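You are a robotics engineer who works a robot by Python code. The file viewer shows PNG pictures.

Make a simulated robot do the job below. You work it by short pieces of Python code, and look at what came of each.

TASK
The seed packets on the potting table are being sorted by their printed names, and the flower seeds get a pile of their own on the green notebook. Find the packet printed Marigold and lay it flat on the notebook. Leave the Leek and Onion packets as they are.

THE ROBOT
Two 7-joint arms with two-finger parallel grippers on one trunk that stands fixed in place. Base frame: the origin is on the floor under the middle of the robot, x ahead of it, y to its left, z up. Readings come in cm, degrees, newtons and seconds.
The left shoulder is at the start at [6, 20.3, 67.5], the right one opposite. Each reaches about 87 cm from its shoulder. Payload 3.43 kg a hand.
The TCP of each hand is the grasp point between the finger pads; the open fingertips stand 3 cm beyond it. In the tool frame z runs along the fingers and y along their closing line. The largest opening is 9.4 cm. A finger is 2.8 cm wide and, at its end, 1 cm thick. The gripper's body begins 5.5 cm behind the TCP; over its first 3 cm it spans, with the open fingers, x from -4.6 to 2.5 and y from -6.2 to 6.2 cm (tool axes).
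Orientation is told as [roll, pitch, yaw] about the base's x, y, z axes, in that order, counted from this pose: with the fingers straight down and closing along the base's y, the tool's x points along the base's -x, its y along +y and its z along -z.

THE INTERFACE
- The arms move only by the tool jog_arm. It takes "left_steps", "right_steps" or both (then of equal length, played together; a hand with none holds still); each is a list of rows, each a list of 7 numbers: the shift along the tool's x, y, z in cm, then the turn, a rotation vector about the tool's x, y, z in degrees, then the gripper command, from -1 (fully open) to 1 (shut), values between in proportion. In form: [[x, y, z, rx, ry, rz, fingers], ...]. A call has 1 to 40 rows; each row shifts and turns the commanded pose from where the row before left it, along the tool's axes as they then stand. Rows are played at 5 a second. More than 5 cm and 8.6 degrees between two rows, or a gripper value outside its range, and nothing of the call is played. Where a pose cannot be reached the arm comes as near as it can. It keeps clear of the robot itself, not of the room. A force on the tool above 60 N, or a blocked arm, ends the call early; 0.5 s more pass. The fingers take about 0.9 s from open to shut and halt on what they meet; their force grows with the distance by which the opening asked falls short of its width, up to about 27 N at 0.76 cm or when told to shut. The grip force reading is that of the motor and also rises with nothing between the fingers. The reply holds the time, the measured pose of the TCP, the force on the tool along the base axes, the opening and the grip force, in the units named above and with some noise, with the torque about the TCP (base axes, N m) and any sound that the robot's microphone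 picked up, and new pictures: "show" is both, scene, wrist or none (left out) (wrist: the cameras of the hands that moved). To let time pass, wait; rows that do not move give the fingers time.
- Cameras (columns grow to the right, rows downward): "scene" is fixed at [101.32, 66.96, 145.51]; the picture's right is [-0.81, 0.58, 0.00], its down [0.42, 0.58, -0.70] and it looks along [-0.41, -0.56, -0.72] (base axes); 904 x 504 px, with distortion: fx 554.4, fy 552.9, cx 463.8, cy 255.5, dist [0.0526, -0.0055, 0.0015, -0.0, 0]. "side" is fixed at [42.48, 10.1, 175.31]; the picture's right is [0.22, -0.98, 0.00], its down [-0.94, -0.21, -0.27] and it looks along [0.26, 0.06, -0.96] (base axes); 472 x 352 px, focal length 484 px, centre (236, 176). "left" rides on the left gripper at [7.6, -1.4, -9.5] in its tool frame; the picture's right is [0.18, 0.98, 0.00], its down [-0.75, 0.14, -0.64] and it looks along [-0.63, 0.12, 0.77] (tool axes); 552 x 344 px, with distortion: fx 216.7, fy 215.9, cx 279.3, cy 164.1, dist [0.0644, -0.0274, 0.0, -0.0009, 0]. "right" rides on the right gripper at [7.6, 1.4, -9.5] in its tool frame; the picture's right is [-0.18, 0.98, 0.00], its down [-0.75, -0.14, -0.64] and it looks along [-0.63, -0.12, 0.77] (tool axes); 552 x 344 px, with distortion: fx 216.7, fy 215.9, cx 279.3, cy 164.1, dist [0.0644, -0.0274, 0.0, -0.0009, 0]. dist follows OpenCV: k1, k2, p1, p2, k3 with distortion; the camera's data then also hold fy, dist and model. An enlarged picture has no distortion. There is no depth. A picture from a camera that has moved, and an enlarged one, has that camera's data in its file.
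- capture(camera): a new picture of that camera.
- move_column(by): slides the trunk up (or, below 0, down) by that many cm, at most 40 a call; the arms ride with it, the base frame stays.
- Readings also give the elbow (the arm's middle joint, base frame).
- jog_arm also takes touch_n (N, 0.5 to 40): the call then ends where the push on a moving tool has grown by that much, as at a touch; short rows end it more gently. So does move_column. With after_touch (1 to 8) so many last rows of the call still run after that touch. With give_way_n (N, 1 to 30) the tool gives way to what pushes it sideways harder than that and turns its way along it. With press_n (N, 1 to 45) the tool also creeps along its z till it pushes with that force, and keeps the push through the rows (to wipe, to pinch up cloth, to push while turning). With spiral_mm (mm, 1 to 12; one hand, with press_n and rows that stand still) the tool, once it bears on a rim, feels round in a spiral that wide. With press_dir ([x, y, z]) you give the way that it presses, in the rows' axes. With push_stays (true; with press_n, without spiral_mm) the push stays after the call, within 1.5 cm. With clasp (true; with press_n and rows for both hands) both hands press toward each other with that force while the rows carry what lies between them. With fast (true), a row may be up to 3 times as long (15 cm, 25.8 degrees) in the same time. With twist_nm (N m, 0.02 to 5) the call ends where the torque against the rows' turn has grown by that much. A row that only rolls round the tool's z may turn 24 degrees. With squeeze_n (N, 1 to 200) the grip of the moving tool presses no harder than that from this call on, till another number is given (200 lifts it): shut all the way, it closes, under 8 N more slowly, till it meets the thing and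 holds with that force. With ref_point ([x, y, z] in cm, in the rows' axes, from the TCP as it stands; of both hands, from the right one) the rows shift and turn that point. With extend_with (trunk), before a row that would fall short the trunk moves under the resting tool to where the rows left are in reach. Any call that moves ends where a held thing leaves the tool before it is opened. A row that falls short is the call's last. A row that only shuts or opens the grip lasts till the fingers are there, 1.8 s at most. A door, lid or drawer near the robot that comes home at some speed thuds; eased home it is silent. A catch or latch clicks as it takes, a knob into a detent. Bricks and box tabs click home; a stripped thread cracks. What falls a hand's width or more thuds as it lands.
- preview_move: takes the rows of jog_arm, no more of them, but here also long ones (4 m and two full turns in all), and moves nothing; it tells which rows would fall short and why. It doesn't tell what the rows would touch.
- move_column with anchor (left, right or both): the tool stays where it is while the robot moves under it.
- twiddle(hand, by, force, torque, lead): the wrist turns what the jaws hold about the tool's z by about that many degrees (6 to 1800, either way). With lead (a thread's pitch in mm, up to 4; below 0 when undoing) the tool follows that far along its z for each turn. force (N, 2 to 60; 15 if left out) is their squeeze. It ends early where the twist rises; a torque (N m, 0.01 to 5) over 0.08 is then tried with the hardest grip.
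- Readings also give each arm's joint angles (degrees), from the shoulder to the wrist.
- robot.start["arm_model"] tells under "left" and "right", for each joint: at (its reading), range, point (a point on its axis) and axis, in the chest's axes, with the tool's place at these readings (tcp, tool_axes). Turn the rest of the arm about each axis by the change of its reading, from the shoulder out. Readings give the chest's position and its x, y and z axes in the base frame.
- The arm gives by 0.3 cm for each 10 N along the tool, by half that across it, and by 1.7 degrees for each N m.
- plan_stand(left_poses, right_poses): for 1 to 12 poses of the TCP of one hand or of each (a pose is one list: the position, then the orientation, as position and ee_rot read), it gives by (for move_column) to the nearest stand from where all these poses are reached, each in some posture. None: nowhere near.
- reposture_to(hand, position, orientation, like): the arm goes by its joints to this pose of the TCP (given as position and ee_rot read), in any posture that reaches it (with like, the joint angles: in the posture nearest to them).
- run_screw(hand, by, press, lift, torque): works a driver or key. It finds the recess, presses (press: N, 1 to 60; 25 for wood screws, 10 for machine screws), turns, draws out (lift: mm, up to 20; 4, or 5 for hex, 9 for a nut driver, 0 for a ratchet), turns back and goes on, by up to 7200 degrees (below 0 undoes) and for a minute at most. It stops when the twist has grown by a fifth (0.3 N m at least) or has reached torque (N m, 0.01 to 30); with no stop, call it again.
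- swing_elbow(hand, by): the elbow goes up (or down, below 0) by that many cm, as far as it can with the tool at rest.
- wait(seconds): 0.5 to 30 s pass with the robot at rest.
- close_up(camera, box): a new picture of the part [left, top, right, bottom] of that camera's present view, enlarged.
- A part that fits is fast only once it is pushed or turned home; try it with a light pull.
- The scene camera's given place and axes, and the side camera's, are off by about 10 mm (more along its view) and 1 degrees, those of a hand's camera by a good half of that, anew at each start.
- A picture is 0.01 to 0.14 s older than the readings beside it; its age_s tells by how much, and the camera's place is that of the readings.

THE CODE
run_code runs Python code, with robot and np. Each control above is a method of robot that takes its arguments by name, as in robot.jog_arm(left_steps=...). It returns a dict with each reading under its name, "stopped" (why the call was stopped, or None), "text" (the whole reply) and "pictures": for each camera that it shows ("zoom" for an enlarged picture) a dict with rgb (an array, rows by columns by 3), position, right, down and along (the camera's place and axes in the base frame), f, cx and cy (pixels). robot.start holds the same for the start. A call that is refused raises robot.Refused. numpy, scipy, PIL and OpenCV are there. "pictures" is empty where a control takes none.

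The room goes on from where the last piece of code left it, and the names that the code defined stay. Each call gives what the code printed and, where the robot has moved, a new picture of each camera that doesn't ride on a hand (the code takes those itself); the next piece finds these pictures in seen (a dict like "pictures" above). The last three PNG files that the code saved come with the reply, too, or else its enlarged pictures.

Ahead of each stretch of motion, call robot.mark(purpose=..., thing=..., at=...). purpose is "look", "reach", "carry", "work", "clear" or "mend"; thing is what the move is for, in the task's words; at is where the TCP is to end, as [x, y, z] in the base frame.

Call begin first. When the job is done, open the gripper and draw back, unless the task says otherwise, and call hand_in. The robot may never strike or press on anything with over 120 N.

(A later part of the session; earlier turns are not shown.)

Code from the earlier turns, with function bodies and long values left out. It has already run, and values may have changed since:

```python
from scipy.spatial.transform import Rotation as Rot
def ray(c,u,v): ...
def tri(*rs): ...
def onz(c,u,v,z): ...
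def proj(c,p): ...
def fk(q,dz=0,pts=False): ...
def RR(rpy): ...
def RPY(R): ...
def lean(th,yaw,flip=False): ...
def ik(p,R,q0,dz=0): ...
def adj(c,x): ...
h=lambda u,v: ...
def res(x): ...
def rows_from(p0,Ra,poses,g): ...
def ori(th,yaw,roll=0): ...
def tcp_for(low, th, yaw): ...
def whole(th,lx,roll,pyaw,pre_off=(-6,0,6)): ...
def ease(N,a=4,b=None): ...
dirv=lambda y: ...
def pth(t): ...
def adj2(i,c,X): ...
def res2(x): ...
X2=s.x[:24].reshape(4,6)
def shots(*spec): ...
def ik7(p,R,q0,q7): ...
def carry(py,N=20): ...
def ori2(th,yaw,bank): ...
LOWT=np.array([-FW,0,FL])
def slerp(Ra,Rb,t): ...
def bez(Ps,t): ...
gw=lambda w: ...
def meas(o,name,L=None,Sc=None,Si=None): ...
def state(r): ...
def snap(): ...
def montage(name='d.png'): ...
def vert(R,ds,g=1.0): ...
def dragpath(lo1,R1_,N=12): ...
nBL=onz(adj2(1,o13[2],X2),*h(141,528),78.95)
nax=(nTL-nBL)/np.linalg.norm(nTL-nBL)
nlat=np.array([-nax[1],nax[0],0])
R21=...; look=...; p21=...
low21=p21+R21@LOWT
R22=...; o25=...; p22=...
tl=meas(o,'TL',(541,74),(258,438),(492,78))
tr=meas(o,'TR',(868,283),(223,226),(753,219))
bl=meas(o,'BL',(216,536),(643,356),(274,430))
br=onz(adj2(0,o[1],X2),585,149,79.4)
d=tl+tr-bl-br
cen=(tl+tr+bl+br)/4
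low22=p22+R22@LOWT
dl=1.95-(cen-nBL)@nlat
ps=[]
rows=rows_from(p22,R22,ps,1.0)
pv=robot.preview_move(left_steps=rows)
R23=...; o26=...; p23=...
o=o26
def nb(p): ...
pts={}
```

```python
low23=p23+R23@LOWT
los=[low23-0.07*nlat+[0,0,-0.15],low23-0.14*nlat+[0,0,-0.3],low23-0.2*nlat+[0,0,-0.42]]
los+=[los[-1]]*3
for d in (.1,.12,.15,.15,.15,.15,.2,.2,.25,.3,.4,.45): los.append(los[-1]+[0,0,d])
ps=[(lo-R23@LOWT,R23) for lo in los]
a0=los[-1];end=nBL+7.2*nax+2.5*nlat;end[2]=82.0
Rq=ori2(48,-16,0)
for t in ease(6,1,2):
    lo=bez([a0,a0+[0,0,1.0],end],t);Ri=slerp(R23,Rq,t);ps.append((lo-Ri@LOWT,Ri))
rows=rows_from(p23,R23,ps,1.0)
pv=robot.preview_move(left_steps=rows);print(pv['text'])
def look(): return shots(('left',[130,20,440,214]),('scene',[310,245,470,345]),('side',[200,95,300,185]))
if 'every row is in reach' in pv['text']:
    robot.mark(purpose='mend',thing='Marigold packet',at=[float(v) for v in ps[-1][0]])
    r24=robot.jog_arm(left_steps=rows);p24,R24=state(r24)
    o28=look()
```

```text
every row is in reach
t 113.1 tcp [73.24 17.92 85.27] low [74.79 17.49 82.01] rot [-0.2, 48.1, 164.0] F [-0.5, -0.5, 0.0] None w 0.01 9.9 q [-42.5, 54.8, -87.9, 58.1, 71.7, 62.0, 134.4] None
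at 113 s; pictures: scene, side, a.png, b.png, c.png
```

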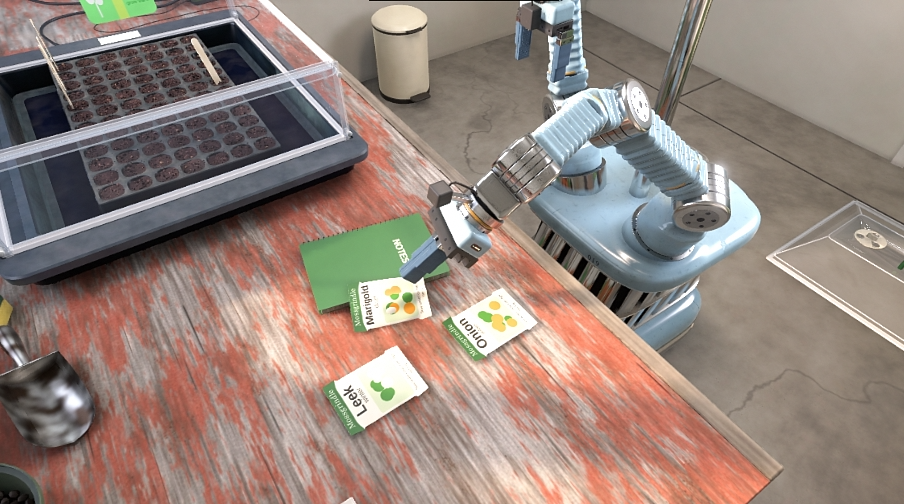

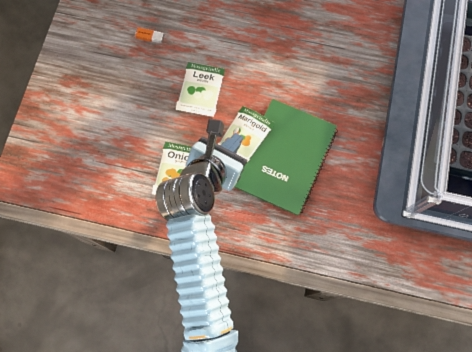

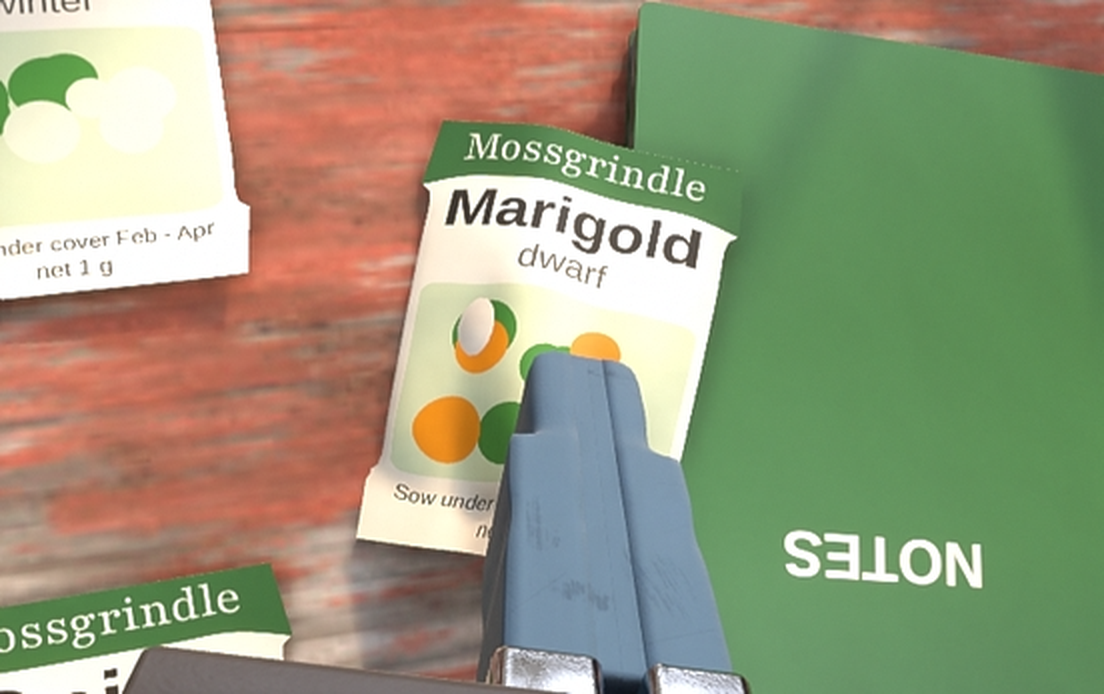

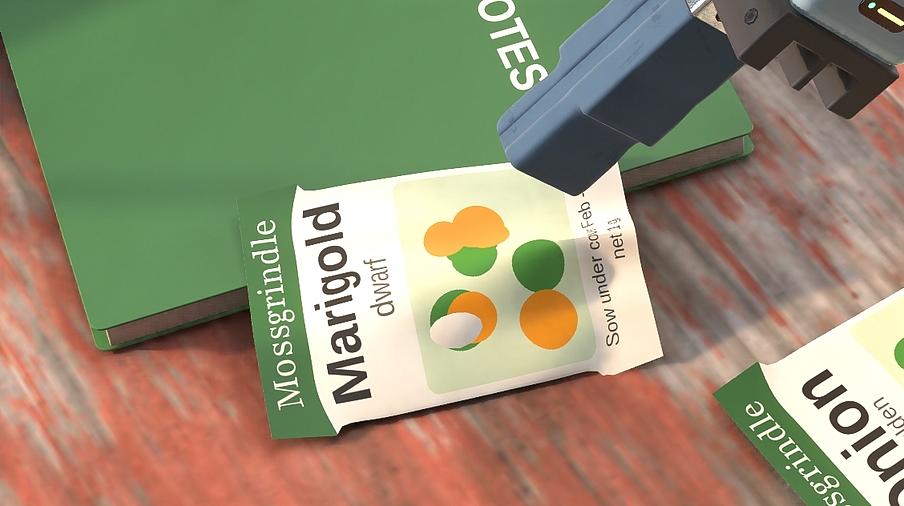

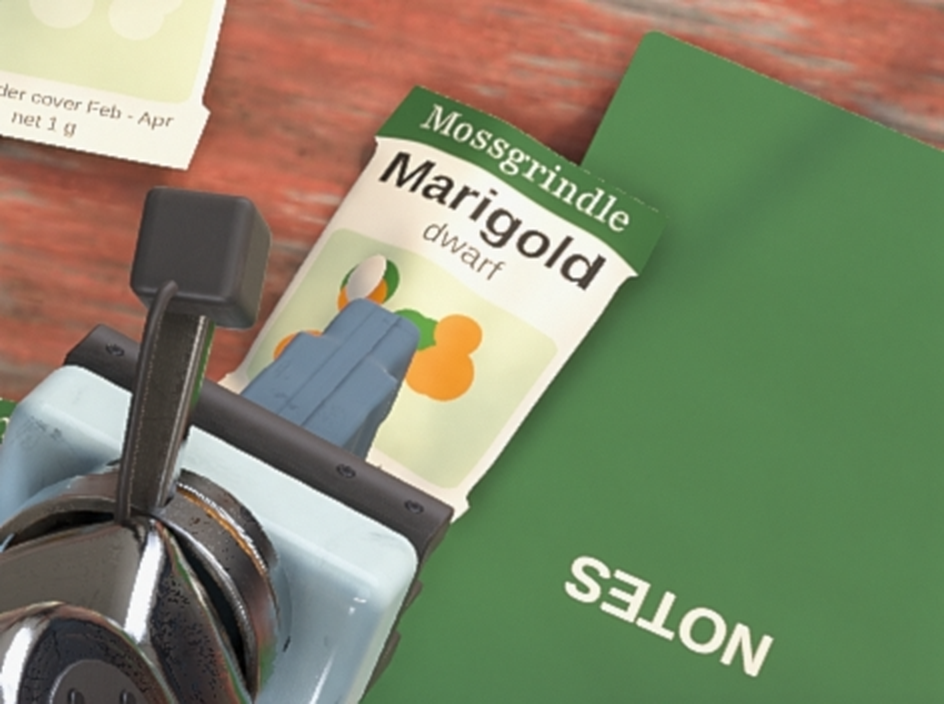

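```python
o=o28
pts={}
pts['TL']=meas(o,'TL',(443,121),(272,438),(415,86))
pts['TLn']=meas(o,'TLn',(422,183),(336,436),(374,136))
pts['TR']=meas(o,'TR',(744,172),(237,198),(668,215))
pts['TRn']=meas(o,'TRn',(739,237),(297,185),(639,275))
pts['BL']=meas(o,'BL',(356,538),(663,356),None)
pts['BLn']=meas(o,'BLn',(370,468),(608,376),(224,374))
pts['idot']=meas(o,'idot',(561,205),(325,316),(492,196))
pts['idot2']=meas(o,'idot2',(614,161),(265,291),(560,170))
pts['orange']=meas(o,'orange',(446,430),(549,319),None)
pts['or3']=meas(o,'or3',(595,352),(444,239),(458,336))
pts['S']=meas(o,'S',(401,492),(612,342),None)
pts['n']=meas(o,'n',(480,529),(621,256),None)
pts['blob']=meas(o,'blob',(476,325),(456,331),(367,277))
pts['BRn']=onz(adj2(1,o[2],X2),*h(469,505),79.3)
for k,v in pts.items(): print(k,nb(v))
for z in (79.6,80,80.3): print(z,nb(onz(adj2(0,o[1],X2),636,225,z)))
```

```text
TL [85.35 18.12 78.15] [0.09 0.02 0.1 ]
TLn [83.75 18.92 77.9 ] [0.09 0.01 0.09]
TR [82.47 10.55 79.59] [0.03 0.02 0.02]
TRn [80.7  10.98 79.44] [0.06 0.04 0.04]
BL [74.4  21.96 78.01] [0.05 0.05]
BLn [76.11 21.39 77.69] [0.07 0.06 0.06]
idot [82.28 15.42 78.81] [0.12 0.13 0.13]
idot2 [83.34 13.77 79.  ] [0.12 0.09 0.13]
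orange [76.72 19.35 78.71] [0.04 0.04]
or3 [78.02 15.34 79.32] [0.09 0.02 0.07]
S [75.4  20.69 78.06] [0.03 0.03]
n [74.   18.97 79.39] [0.02 0.02]
blob [79.29 18.16 78.75] [0.08 0.04 0.08]
TL [17.25  5.28 78.15]
TLn [15.51  5.73 77.9 ]
TR [16.01 -2.73 79.59]
TRn [14.19 -2.69 79.44]
BL [ 5.74  6.74 78.01]
BLn [ 7.52  6.54 77.69]
idot [14.81  1.99 78.81]
idot2 [16.19  0.6  79.  ]
orange [ 8.55  4.67 78.71]
or3 [10.66  1.02 79.32]
S [ 6.98  5.71 78.06]
n [ 5.96  3.73 79.39]
blob [11.31  4.04 78.75]
BRn [ 6.43 -1.23 79.3 ]
79.6 [ 5.17  2.94 79.6 ]
80 [ 5.27  3.26 80.  ]
80.3 [ 5.34  3.5  80.3 ]
at 113 s; pictures: none, as the robot has not moved
```

```python
low24=p24+R24@LOWT
def fromnb(a,l,z):
    p=nBL+a*nax+l*nlat;p[2]=z;return p
los=[fromnb(6.9,2.65,81.7),fromnb(6.5,2.85,81.1),fromnb(6.3,2.95,80.5)]+[fromnb(6.25,2.95,z) for z in (80.0,79.6,79.2,78.85,78.55,78.3,78.15)]
rows=rows_from(p24,R24,[(lo-R24@LOWT,R24) for lo in los],1.0)
robot.mark(purpose='mend',thing='Marigold packet',at=[float(v) for v in los[-1]-R24@LOWT])
r25=robot.jog_arm(left_steps=rows);p25,R25=state(r25)
o29=look()
```

```text
t 115.4 tcp [72.64 18.57 81.31] low [74.19 18.14 78.05] rot [-0.2, 48.1, 164.1] F [-0.4, 0.1, 0.6] None w 0.01 10.1 q [-45.1, 55.4, -87.3, 68.1, 75.3, 57.7, 126.5] None
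at 116 s; pictures: scene, side, a.png, b.png, c.png
```

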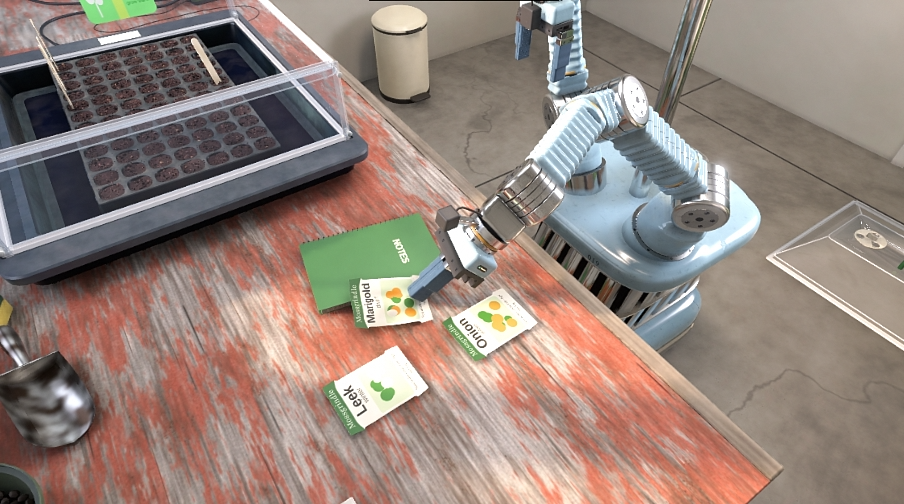

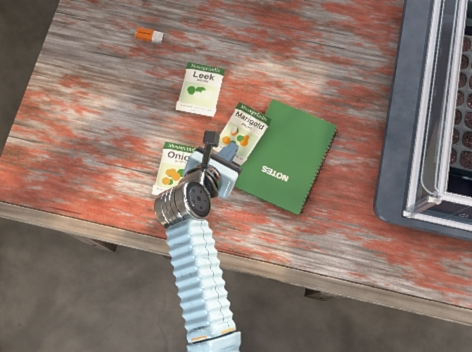

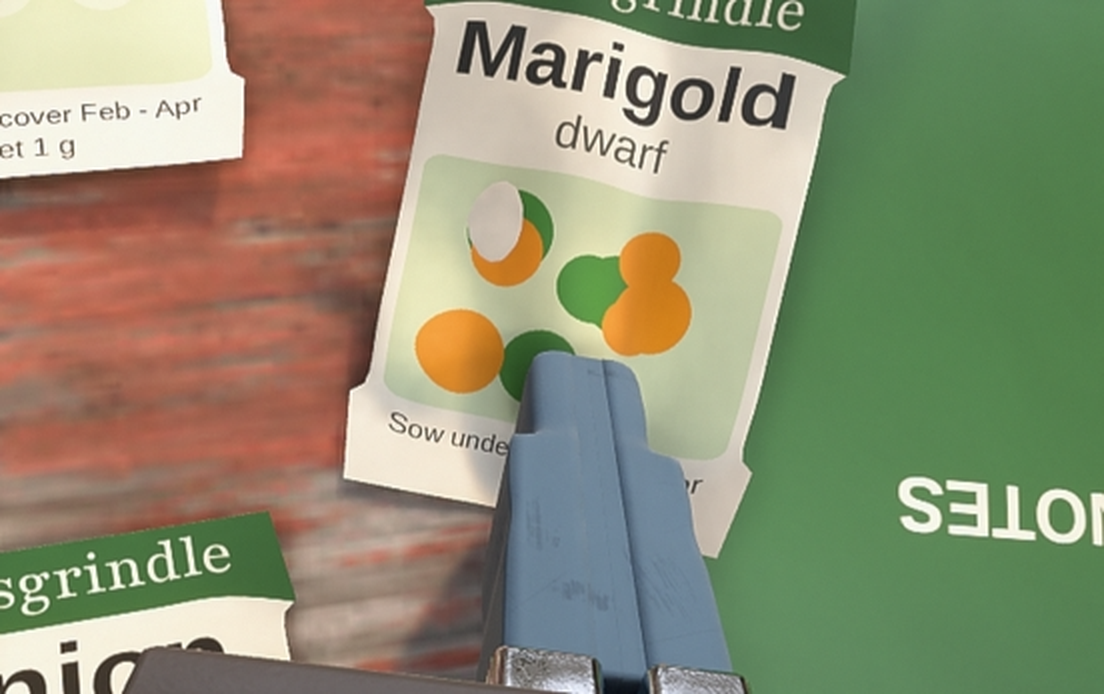

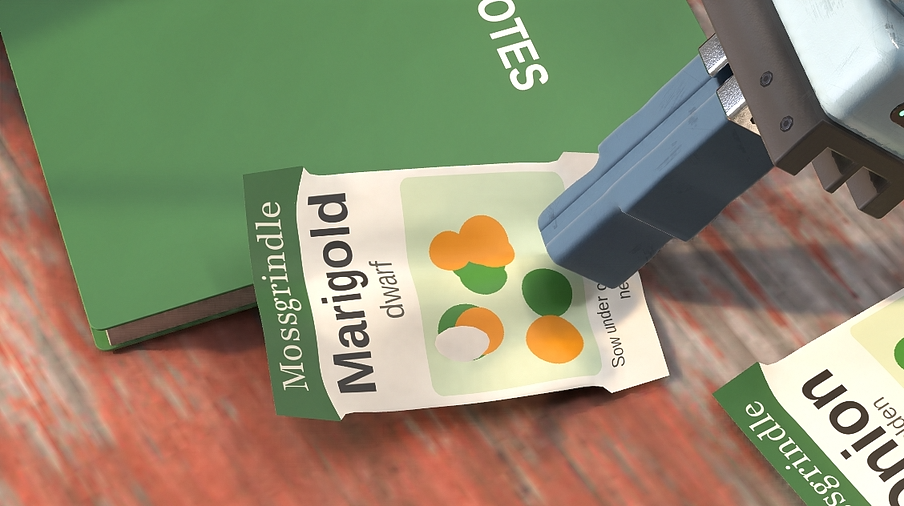

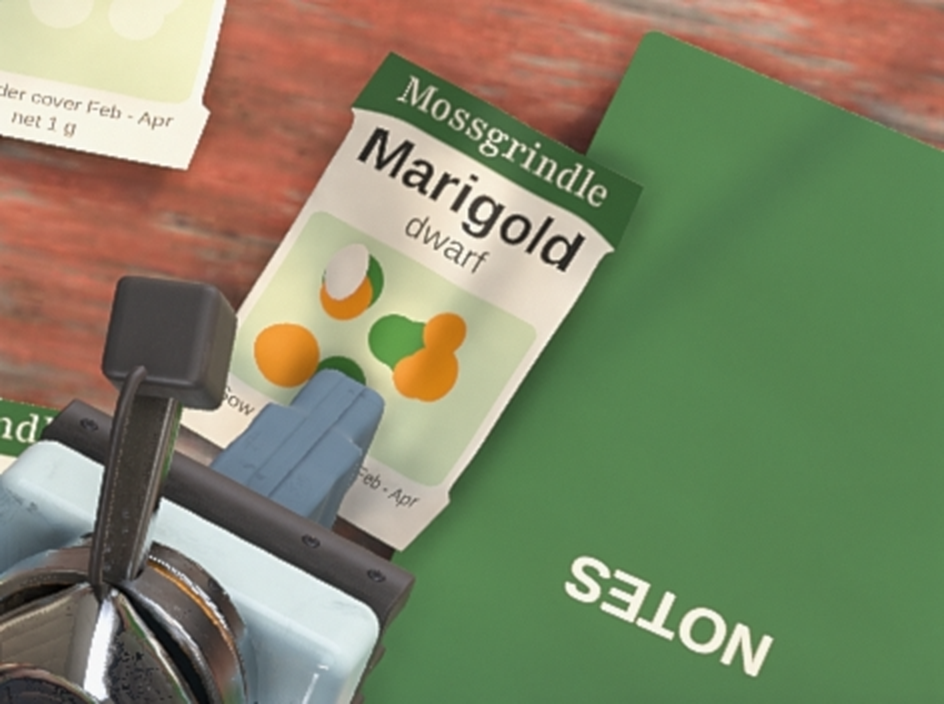

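```python
low25=p25+R25@LOWT
los=[low25]
for d in (.1,.12,.15,.15,.15,.15,.2,.2,.25,.3,.4,.45): los.append(los[-1]+[0,0,d]-0.03*nlat)
los=los[1:]
a0=los[-1];end=fromnb(13.0,-1.3,81.5)
for t in ease(7,1,2): los.append(bez([a0,a0+[0,0,1.3],end+[0,0,0.8],end],t))
rows=rows_from(p25,R25,[(lo-R25@LOWT,R25) for lo in los],1.0)
pv=robot.preview_move(left_steps=rows);print(pv['text'])
if 'every row is in reach' in pv['text']:
    robot.mark(purpose='mend',thing='Marigold packet',at=[float(v) for v in los[-1]-R25@LOWT])
    r26=robot.jog_arm(left_steps=rows);p26,R26=state(r26)
    o30=look()
```

```text
every row is in reach
t 119.8 tcp [78.3  13.14 84.77] low [79.85 12.71 81.51] rot [-0.2, 48.1, 164.1] F [0.6, 0.3, -0.6] None w 0.01 9.4 q [-30.6, 62.1, -85.2, 32.3, 71.3, 64.9, 151.3] None
at 120 s; pictures: scene, side, a.png, b.png, c.png
```

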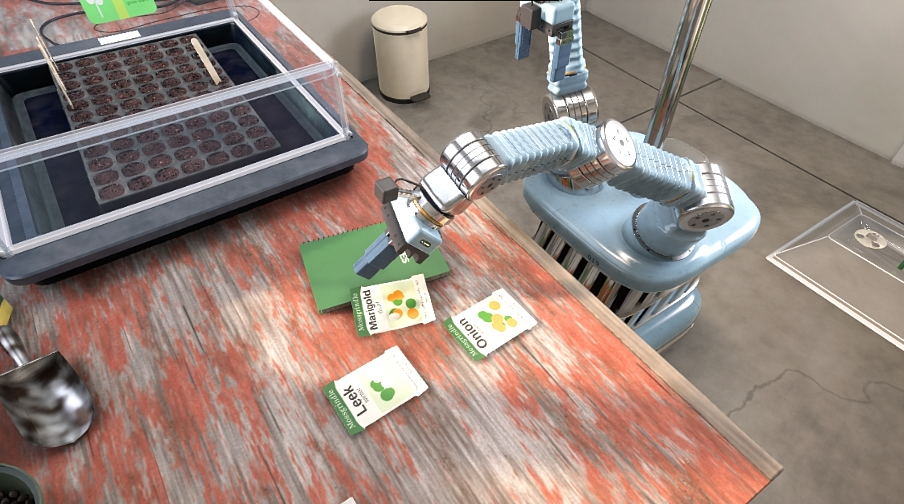

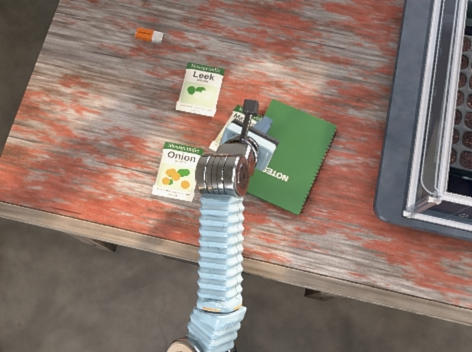

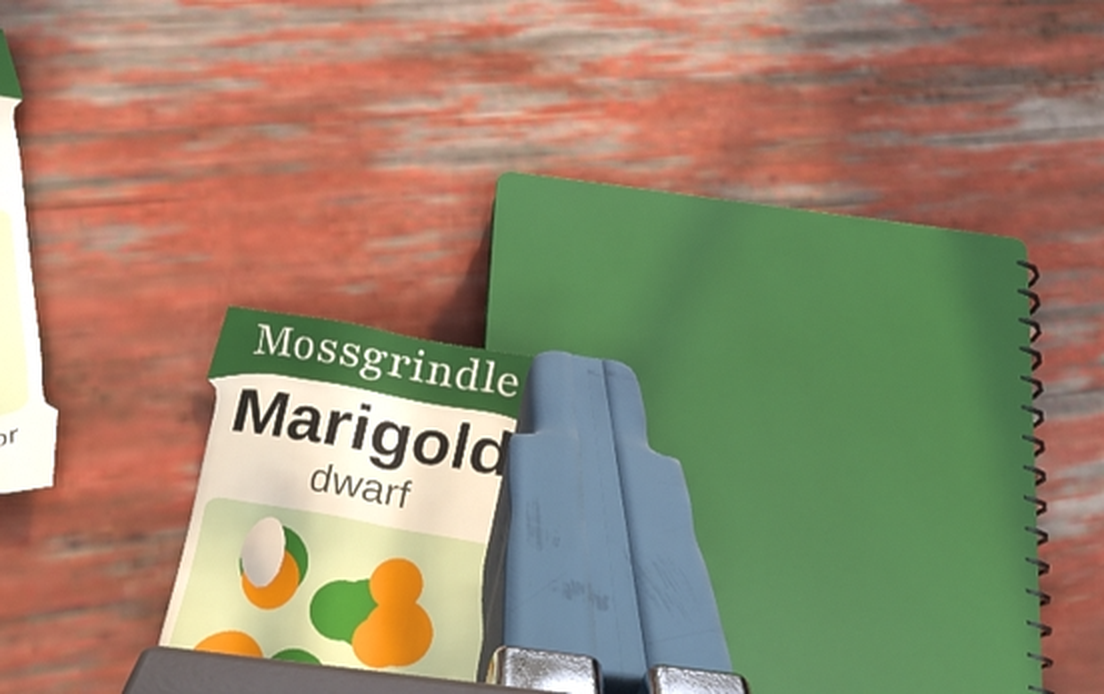

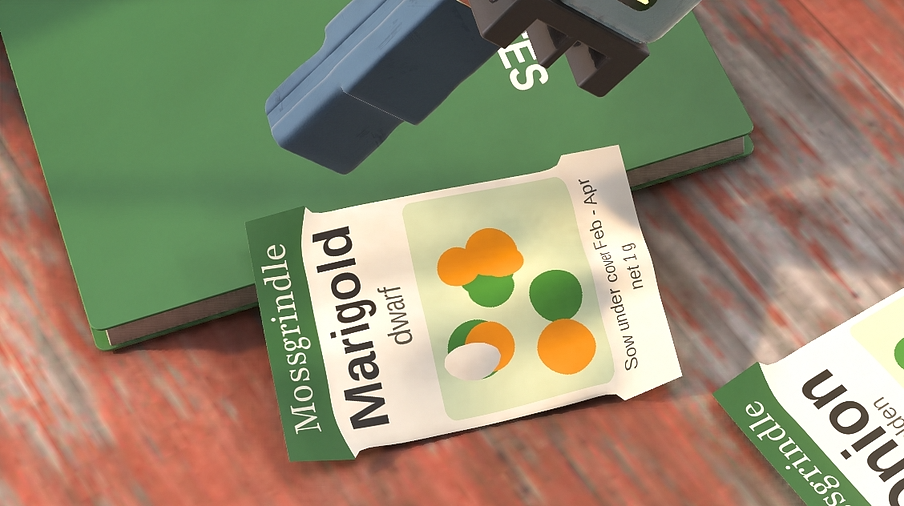

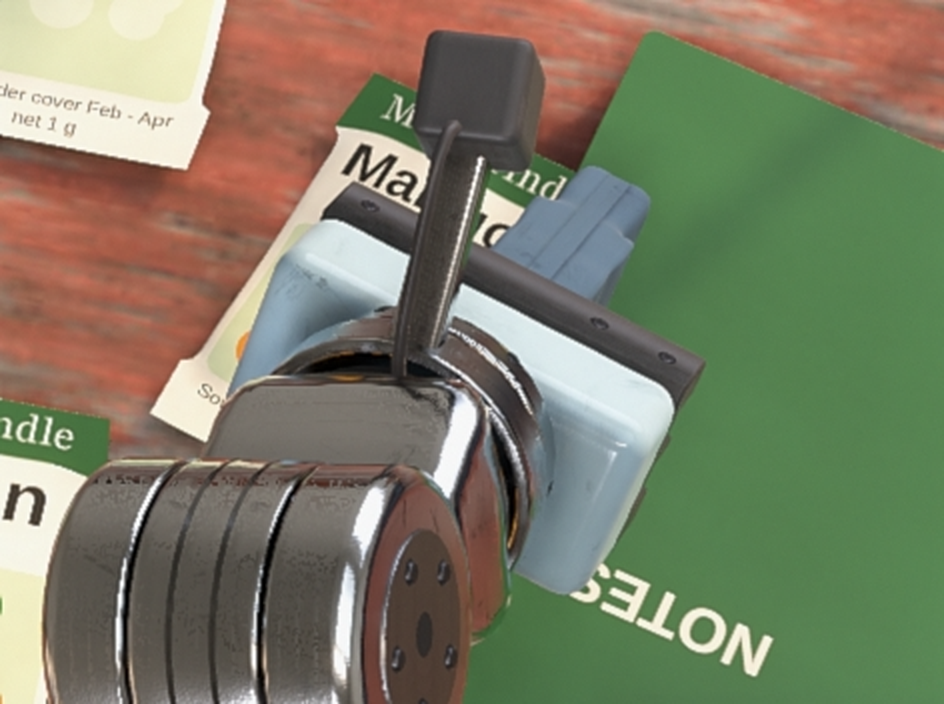

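```python
o=o30
pts={}
pts['TL']=meas(o,'TL',(230,305),(288,461),(374,72))
pts['TLn']=meas(o,'TLn',(207,378),(355,459),(334,125))
pts['BL']=meas(o,'BL',None,(682,376),(150,413))
pts['BLn']=meas(o,'BLn',None,(625,400),(183,360))
pts['or3']=meas(o,'or3',(397,582),(457,266),None)
pts['e']=meas(o,'e',(508,381),(276,250),None)
pts['idot']=meas(o,'idot',(360,412),(339,335),None)
for k,v in pts.items(): print(k,nb(v))
cS=adj2(0,o[1],X2)
for n,uv in (('TR',(246,221)),('TRn',(304,206)),('mid',(435,191)),('BRn',(560,155)),('BR',(619,145))):
    print(n,[nb(onz(cS,*uv,z)) for z in (79.3,79.6,79.9)])
print('edge',nb(onz(cS,200,301,78.95)),nb(onz(cS,700,149,78.95)))
cL=adj2(2,o[0],X2);print(nb(onz(cL,*h(487,340),78.95)),nb(onz(cL,*h(496,190),78.95)))
```

```text
TL [85.35 19.28 78.36] [0.08 0.06 0.05]
TLn [83.69 20.06 78.05] [0.09 0.04 0.07]
BL [74.43 22.96 78.14] [0. 0.]
BLn [76.18 22.5  77.81] [0.03 0.03]
or3 [78.02 16.22 78.96] [0.05 0.05]
e [82.36 12.97 79.44] [0.03 0.03]
idot [82.17 16.53 78.95] [0.06 0.06]
TL [17.01  6.41 78.36]
TLn [15.21  6.83 78.05]
BL [ 5.55  7.72 78.14]
BLn [ 7.36  7.64 77.81]
or3 [10.48  1.88 78.96]
e [15.4  -0.39 79.44]
idot [14.47  3.06 78.95]
TR [array([15.95, -1.98, 79.3 ]), array([15.98, -1.72, 79.6 ]), array([16.  , -1.46, 79.9 ])]
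TRn [array([14.17, -1.89, 79.3 ]), array([14.2 , -1.63, 79.6 ]), array([14.24, -1.36, 79.9 ])]
mid [array([10.31, -0.93, 79.3 ]), array([10.36, -0.68, 79.6 ]), array([10.41, -0.42, 79.9 ])]
BRn [array([ 6.29, -0.86, 79.3 ]), array([ 6.36, -0.6 , 79.6 ]), array([ 6.43, -0.34, 79.9 ])]
BR [array([ 4.46, -0.54, 79.3 ]), array([ 4.54, -0.29, 79.6 ]), array([ 4.62, -0.03, 79.9 ])]
edge [17.98  0.21 78.95] [ 2.1   0.28 78.95]
[16.52  0.16 78.95] [20.5   0.19 78.95]
at 120 s; pictures: none, as the robot has not moved
```

```python
los=[fromnb(12.4,-1.2,81.3),fromnb(11.5,-1.1,80.95),fromnb(10.8,-1.0,80.5),fromnb(10.55,-0.95,80.05)]+[fromnb(10.5,-0.95,z) for z in (79.75,79.55,79.4,79.3,79.25)]
rows=rows_from(p26,R26,[(lo-R26@LOWT,R26) for lo in los],1.0)
robot.mark(purpose='mend',thing='Marigold packet',at=[float(v) for v in los[-1]-R26@LOWT])
r27=robot.jog_arm(left_steps=rows);p27,R27=state(r27);print(nb(p27+R27@LOWT))
o31=look()
```

```text
t 121.6 tcp [75.91 13.74 82.64] low [77.46 13.31 79.38] rot [-0.2, 48.1, 164.1] F [0.2, 0.1, -0.3] None w 0.01 10.2 q [-41.1, 60.6, -87.2, 53.7, 74.3, 59.9, 138.8] None
[10.53 -1.08 79.38]
at 122 s; pictures: scene, side, a.png, b.png, c.png
```

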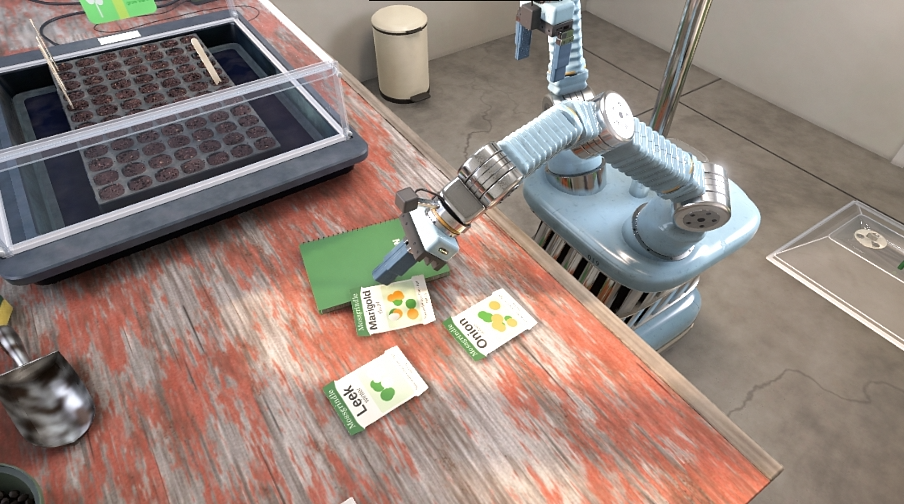

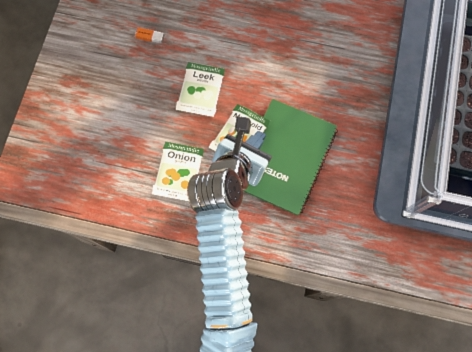

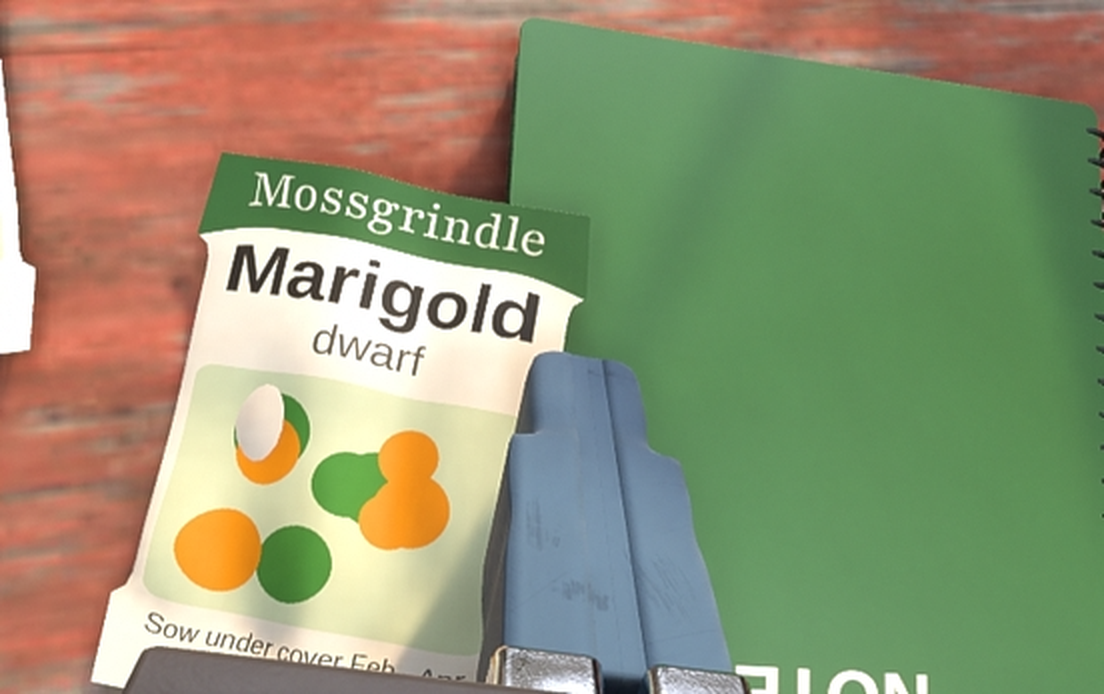

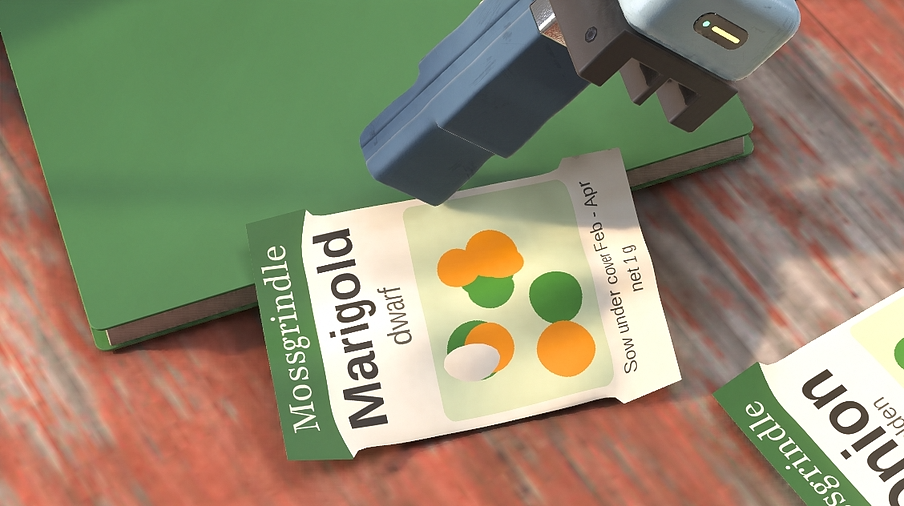

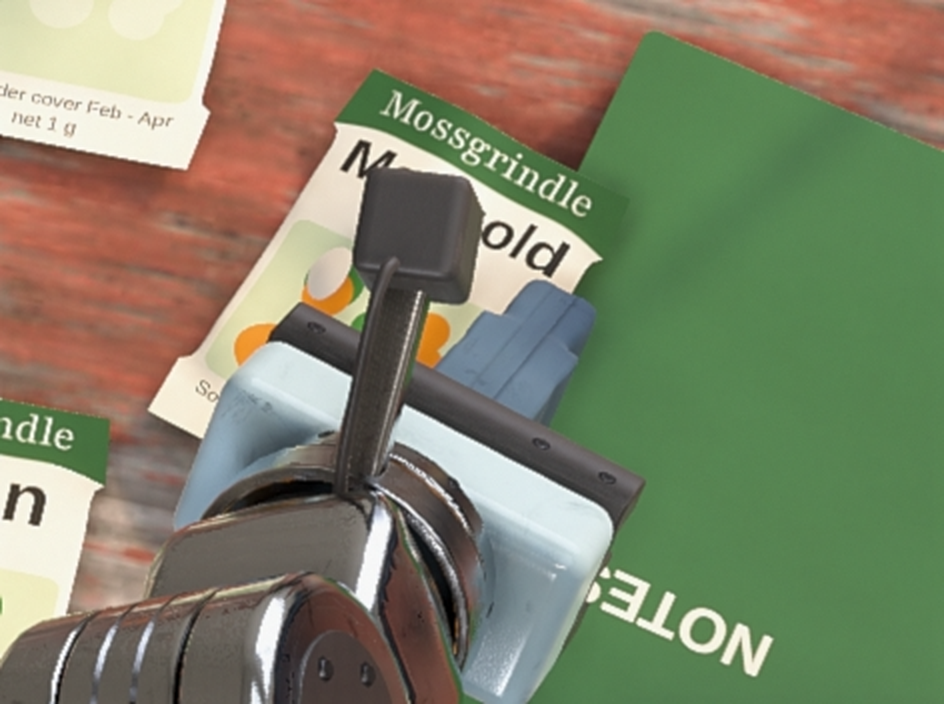

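```python
low27=p27+R27@LOWT
los=[low27,low27]+[low27-3.5*t*nlat for t in ease(9,3,1)]
rows=rows_from(p27,R27,[(lo-R27@LOWT,R27) for lo in los],1.0)
robot.mark(purpose='mend',thing='Marigold packet',at=[float(v) for v in p27-10.3*nlat])
r28=robot.jog_arm(left_steps=rows,press_n=1.5,press_dir=[float(v) for v in R27.T@[0,0,-1]]);p28,R28=state(r28);print(nb(p28+R28@LOWT))
o32=look()
```

```text
t 124.3 tcp [75.1  10.25 82.3 ] low [76.66  9.82 79.04] rot [-0.3, 48.3, 163.9] F [0.6, 1.0, 2.4] None w 0.01 9.8 q [-45.5, 61.6, -87.3, 56.5, 73.2, 57.9, 140.7] None
[10.48 -4.66 79.04]
at 124 s; pictures: scene, side, a.png, b.png, c.png
```

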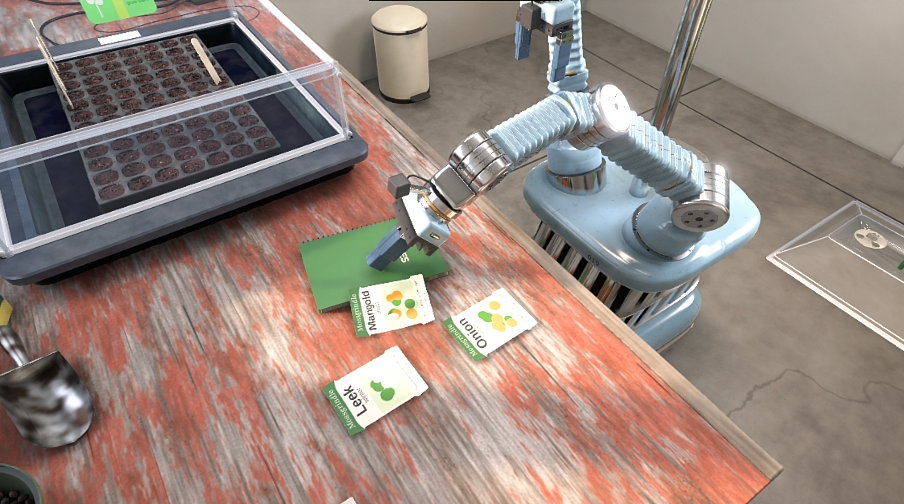

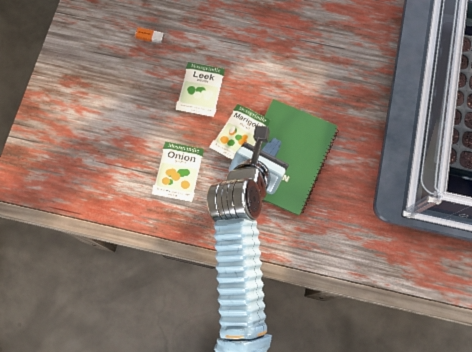

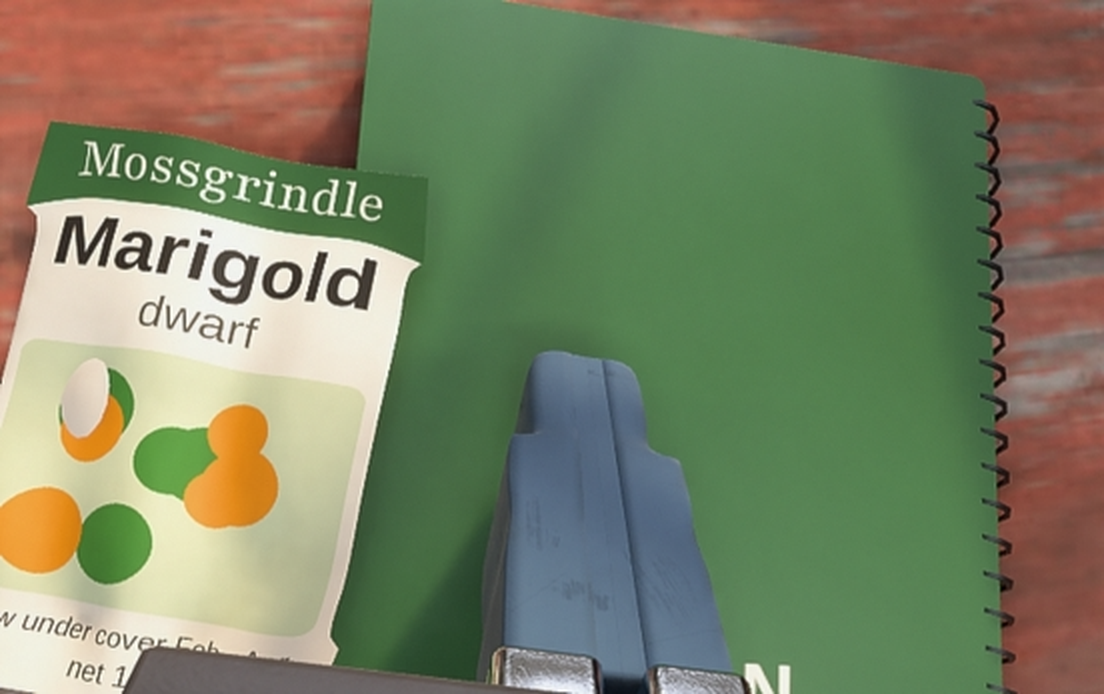

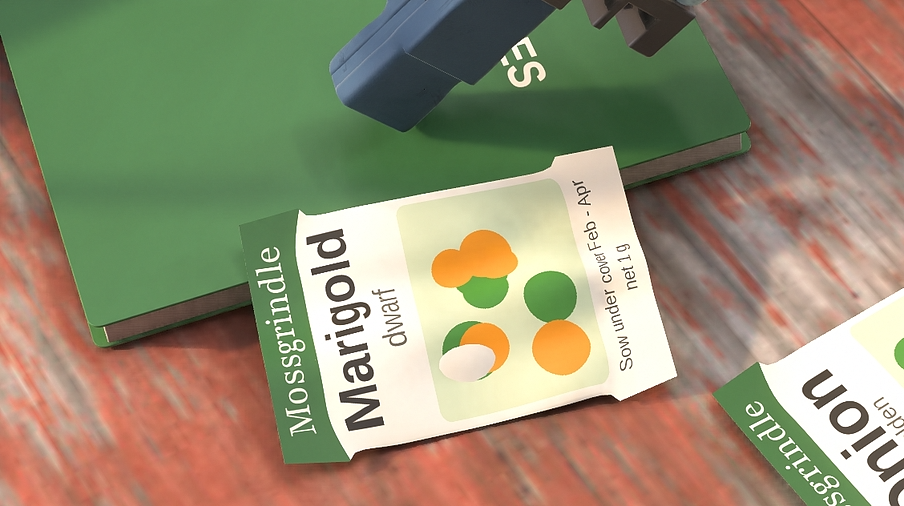

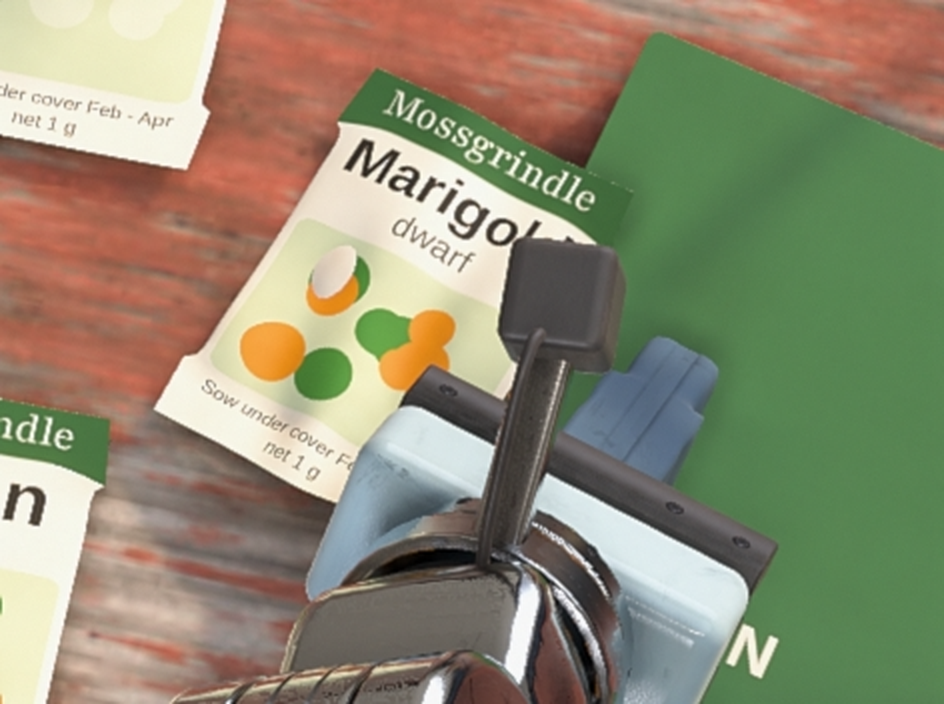

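```python
o=o32
a=nb(meas(o,'TLn',(27,205),(350,461),(337,121)));b=nb(meas(o,'BLn',None,(620,402),(186,356)));print(a,b)
mid=(a+b)/2
low28=p28+R28@LOWT
Rq=ori2(53,-16,0)
end=fromnb(mid[0]-0.3,mid[1]+1.5,78.0);print(end)
ps=[]
for t in ease(20,3,6):
    lo=bez([low28,low28+[0,0,3.0],(low28+end)/2+[0,0,3.5],end+[0,0,4.0],end+[0,0,1.5],end],t);Ri=slerp(R28,Rq,min(1,2*t));ps.append((lo-Ri@LOWT,Ri));print(nb(lo),end=' ')
rows=rows_from(p28,R28,ps,1.0)
pv=robot.preview_move(left_steps=rows);print(pv['text'])
if 'every row is in reach' in pv['text'] and 6.7<mid[1]<7.6:
    robot.mark(purpose='mend',thing='Marigold packet',at=[float(v) for v in ps[-1][0]])
    r29=robot.jog_arm(left_steps=rows);p29,R29=state(r29);print(nb(p29+R29@LOWT))
    o33=look()
```

```text
TLn [83.82 20.07 78.12] [0.16 0.07 0.15]
BLn [76.32 22.46 77.77] [0.03 0.03]
[15.34  6.87 78.12] [ 7.51  7.63 77.77]
[80.09 22.79 78.  ]
[10.48 -4.64 79.28] [10.49 -4.51 79.7 ] [10.51 -4.09 80.24] [10.55 -3.2  80.79] [10.61 -2.01 81.17] [10.68 -0.62 81.42] [10.75  0.86 81.54] [10.82  2.36 81.55] [10.89  3.79 81.45] [10.95  5.11 81.25] [11.01  6.25 80.95] [11.05  7.17 80.57] [11.08  7.88 80.12] [11.11  8.35 79.61] [11.12  8.59 79.15] [11.12  8.7  78.75] [11.12  8.74 78.44] [11.12  8.74 78.21] [11.12  8.75 78.07] [11.12  8.75 78.  ] every row is in reach
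t 128.4 tcp [78.42 23.43 81.17] low [80.2  22.9  78.04] rot [0.6, 52.5, 164.6] F [0.2, -0.2, -0.7] None w 0.01 9.1 q [-28.5, 57.2, -80.2, 50.5, 79.0, 57.7, 128.2] None
[11.2   8.87 78.04]
at 128 s; pictures: scene, side, a.png, b.png, c.png
```

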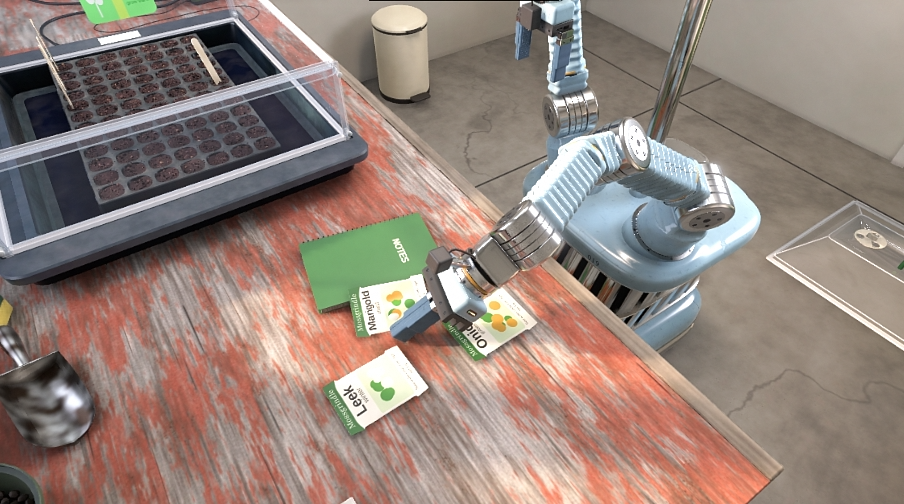

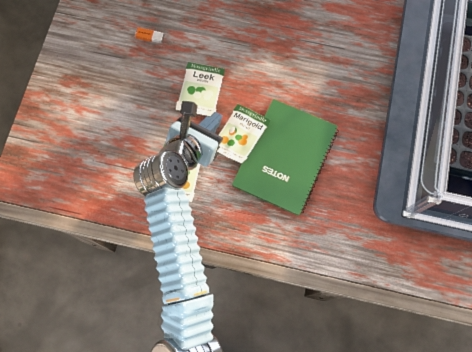

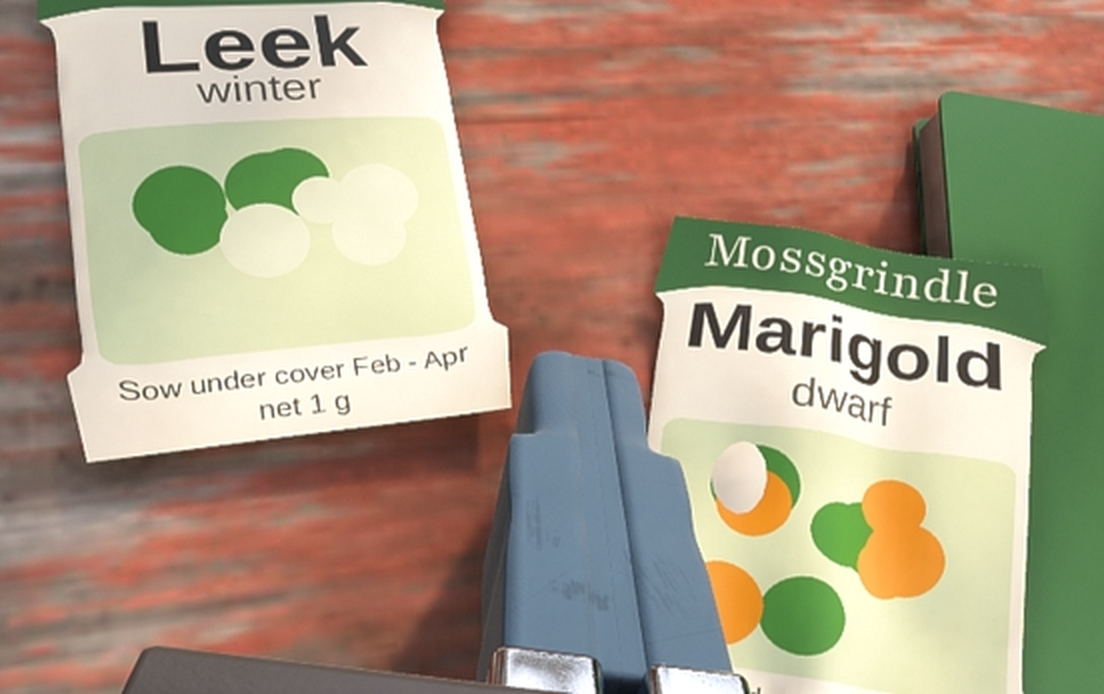

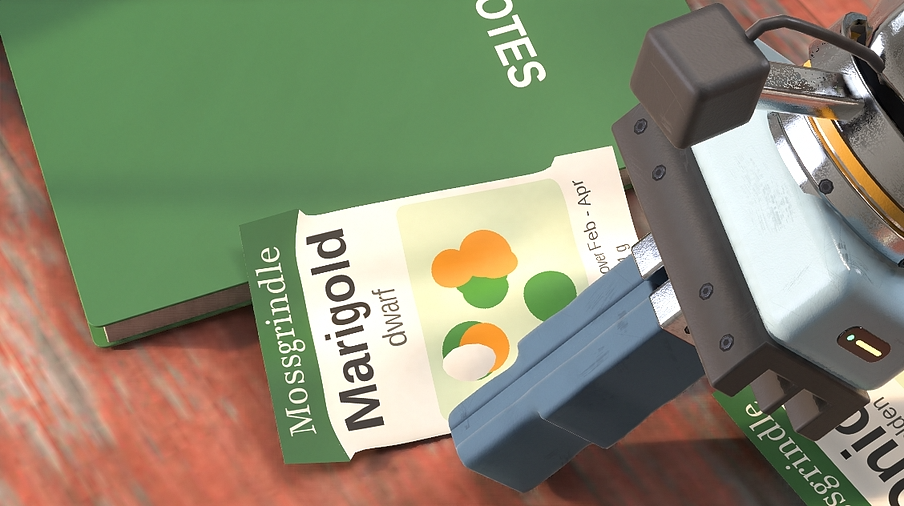

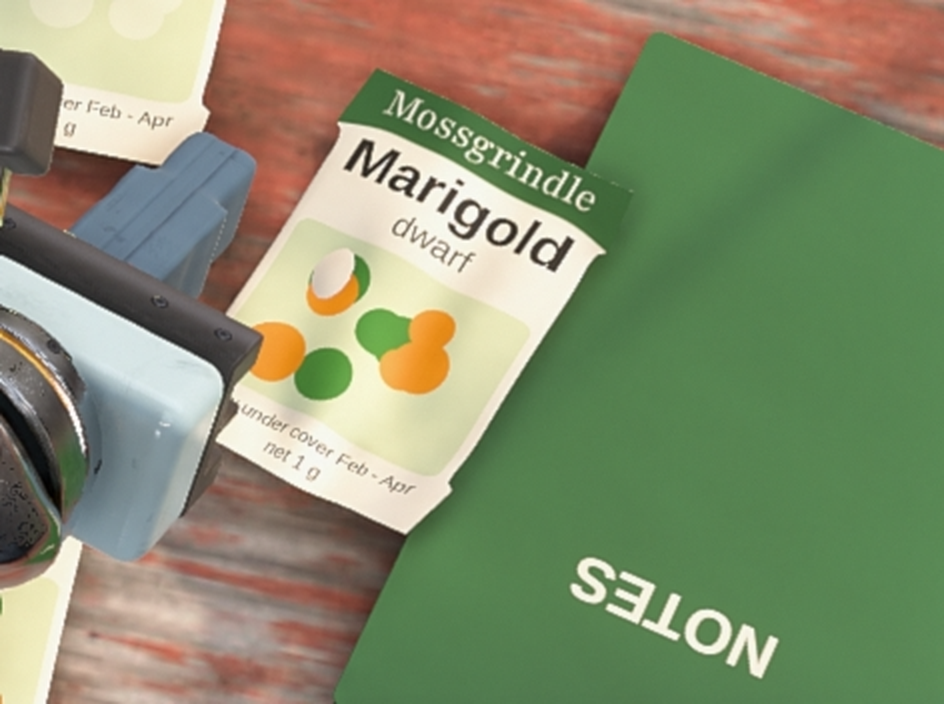

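```python
low29=p29+R29@LOWT
pd=-nlat-0.05*nax
los=[low29+[0,0,-0.12],low29+[0,0,-0.18]]+[low29+[0,0,-0.18]+2.0*t*pd for t in ease(7,2,1)]
rows=rows_from(p29,R29,[(lo-R29@LOWT,R29) for lo in los],1.0)
robot.mark(purpose='mend',thing='Marigold packet',at=[float(v) for v in p29+2.0*pd+[0,0,-0.2]])
r30=robot.jog_arm(left_steps=rows,press_n=1.0,press_dir=[float(v) for v in R29.T@[0,0,-1]]);p30,R30=state(r30);print(nb(p30+R30@LOWT))
o34=look()
```

```text
t 130.6 tcp [78.   21.58 80.98] low [79.78 21.06 77.85] rot [0.4, 52.6, 164.6] F [0.3, 0.7, 1.7] None w 0.01 10.0 q [-32.3, 57.0, -80.3, 54.7, 78.4, 55.7, 127.5] None
[11.19  6.99 77.85]
at 131 s; pictures: scene, side, a.png, b.png, c.png
```

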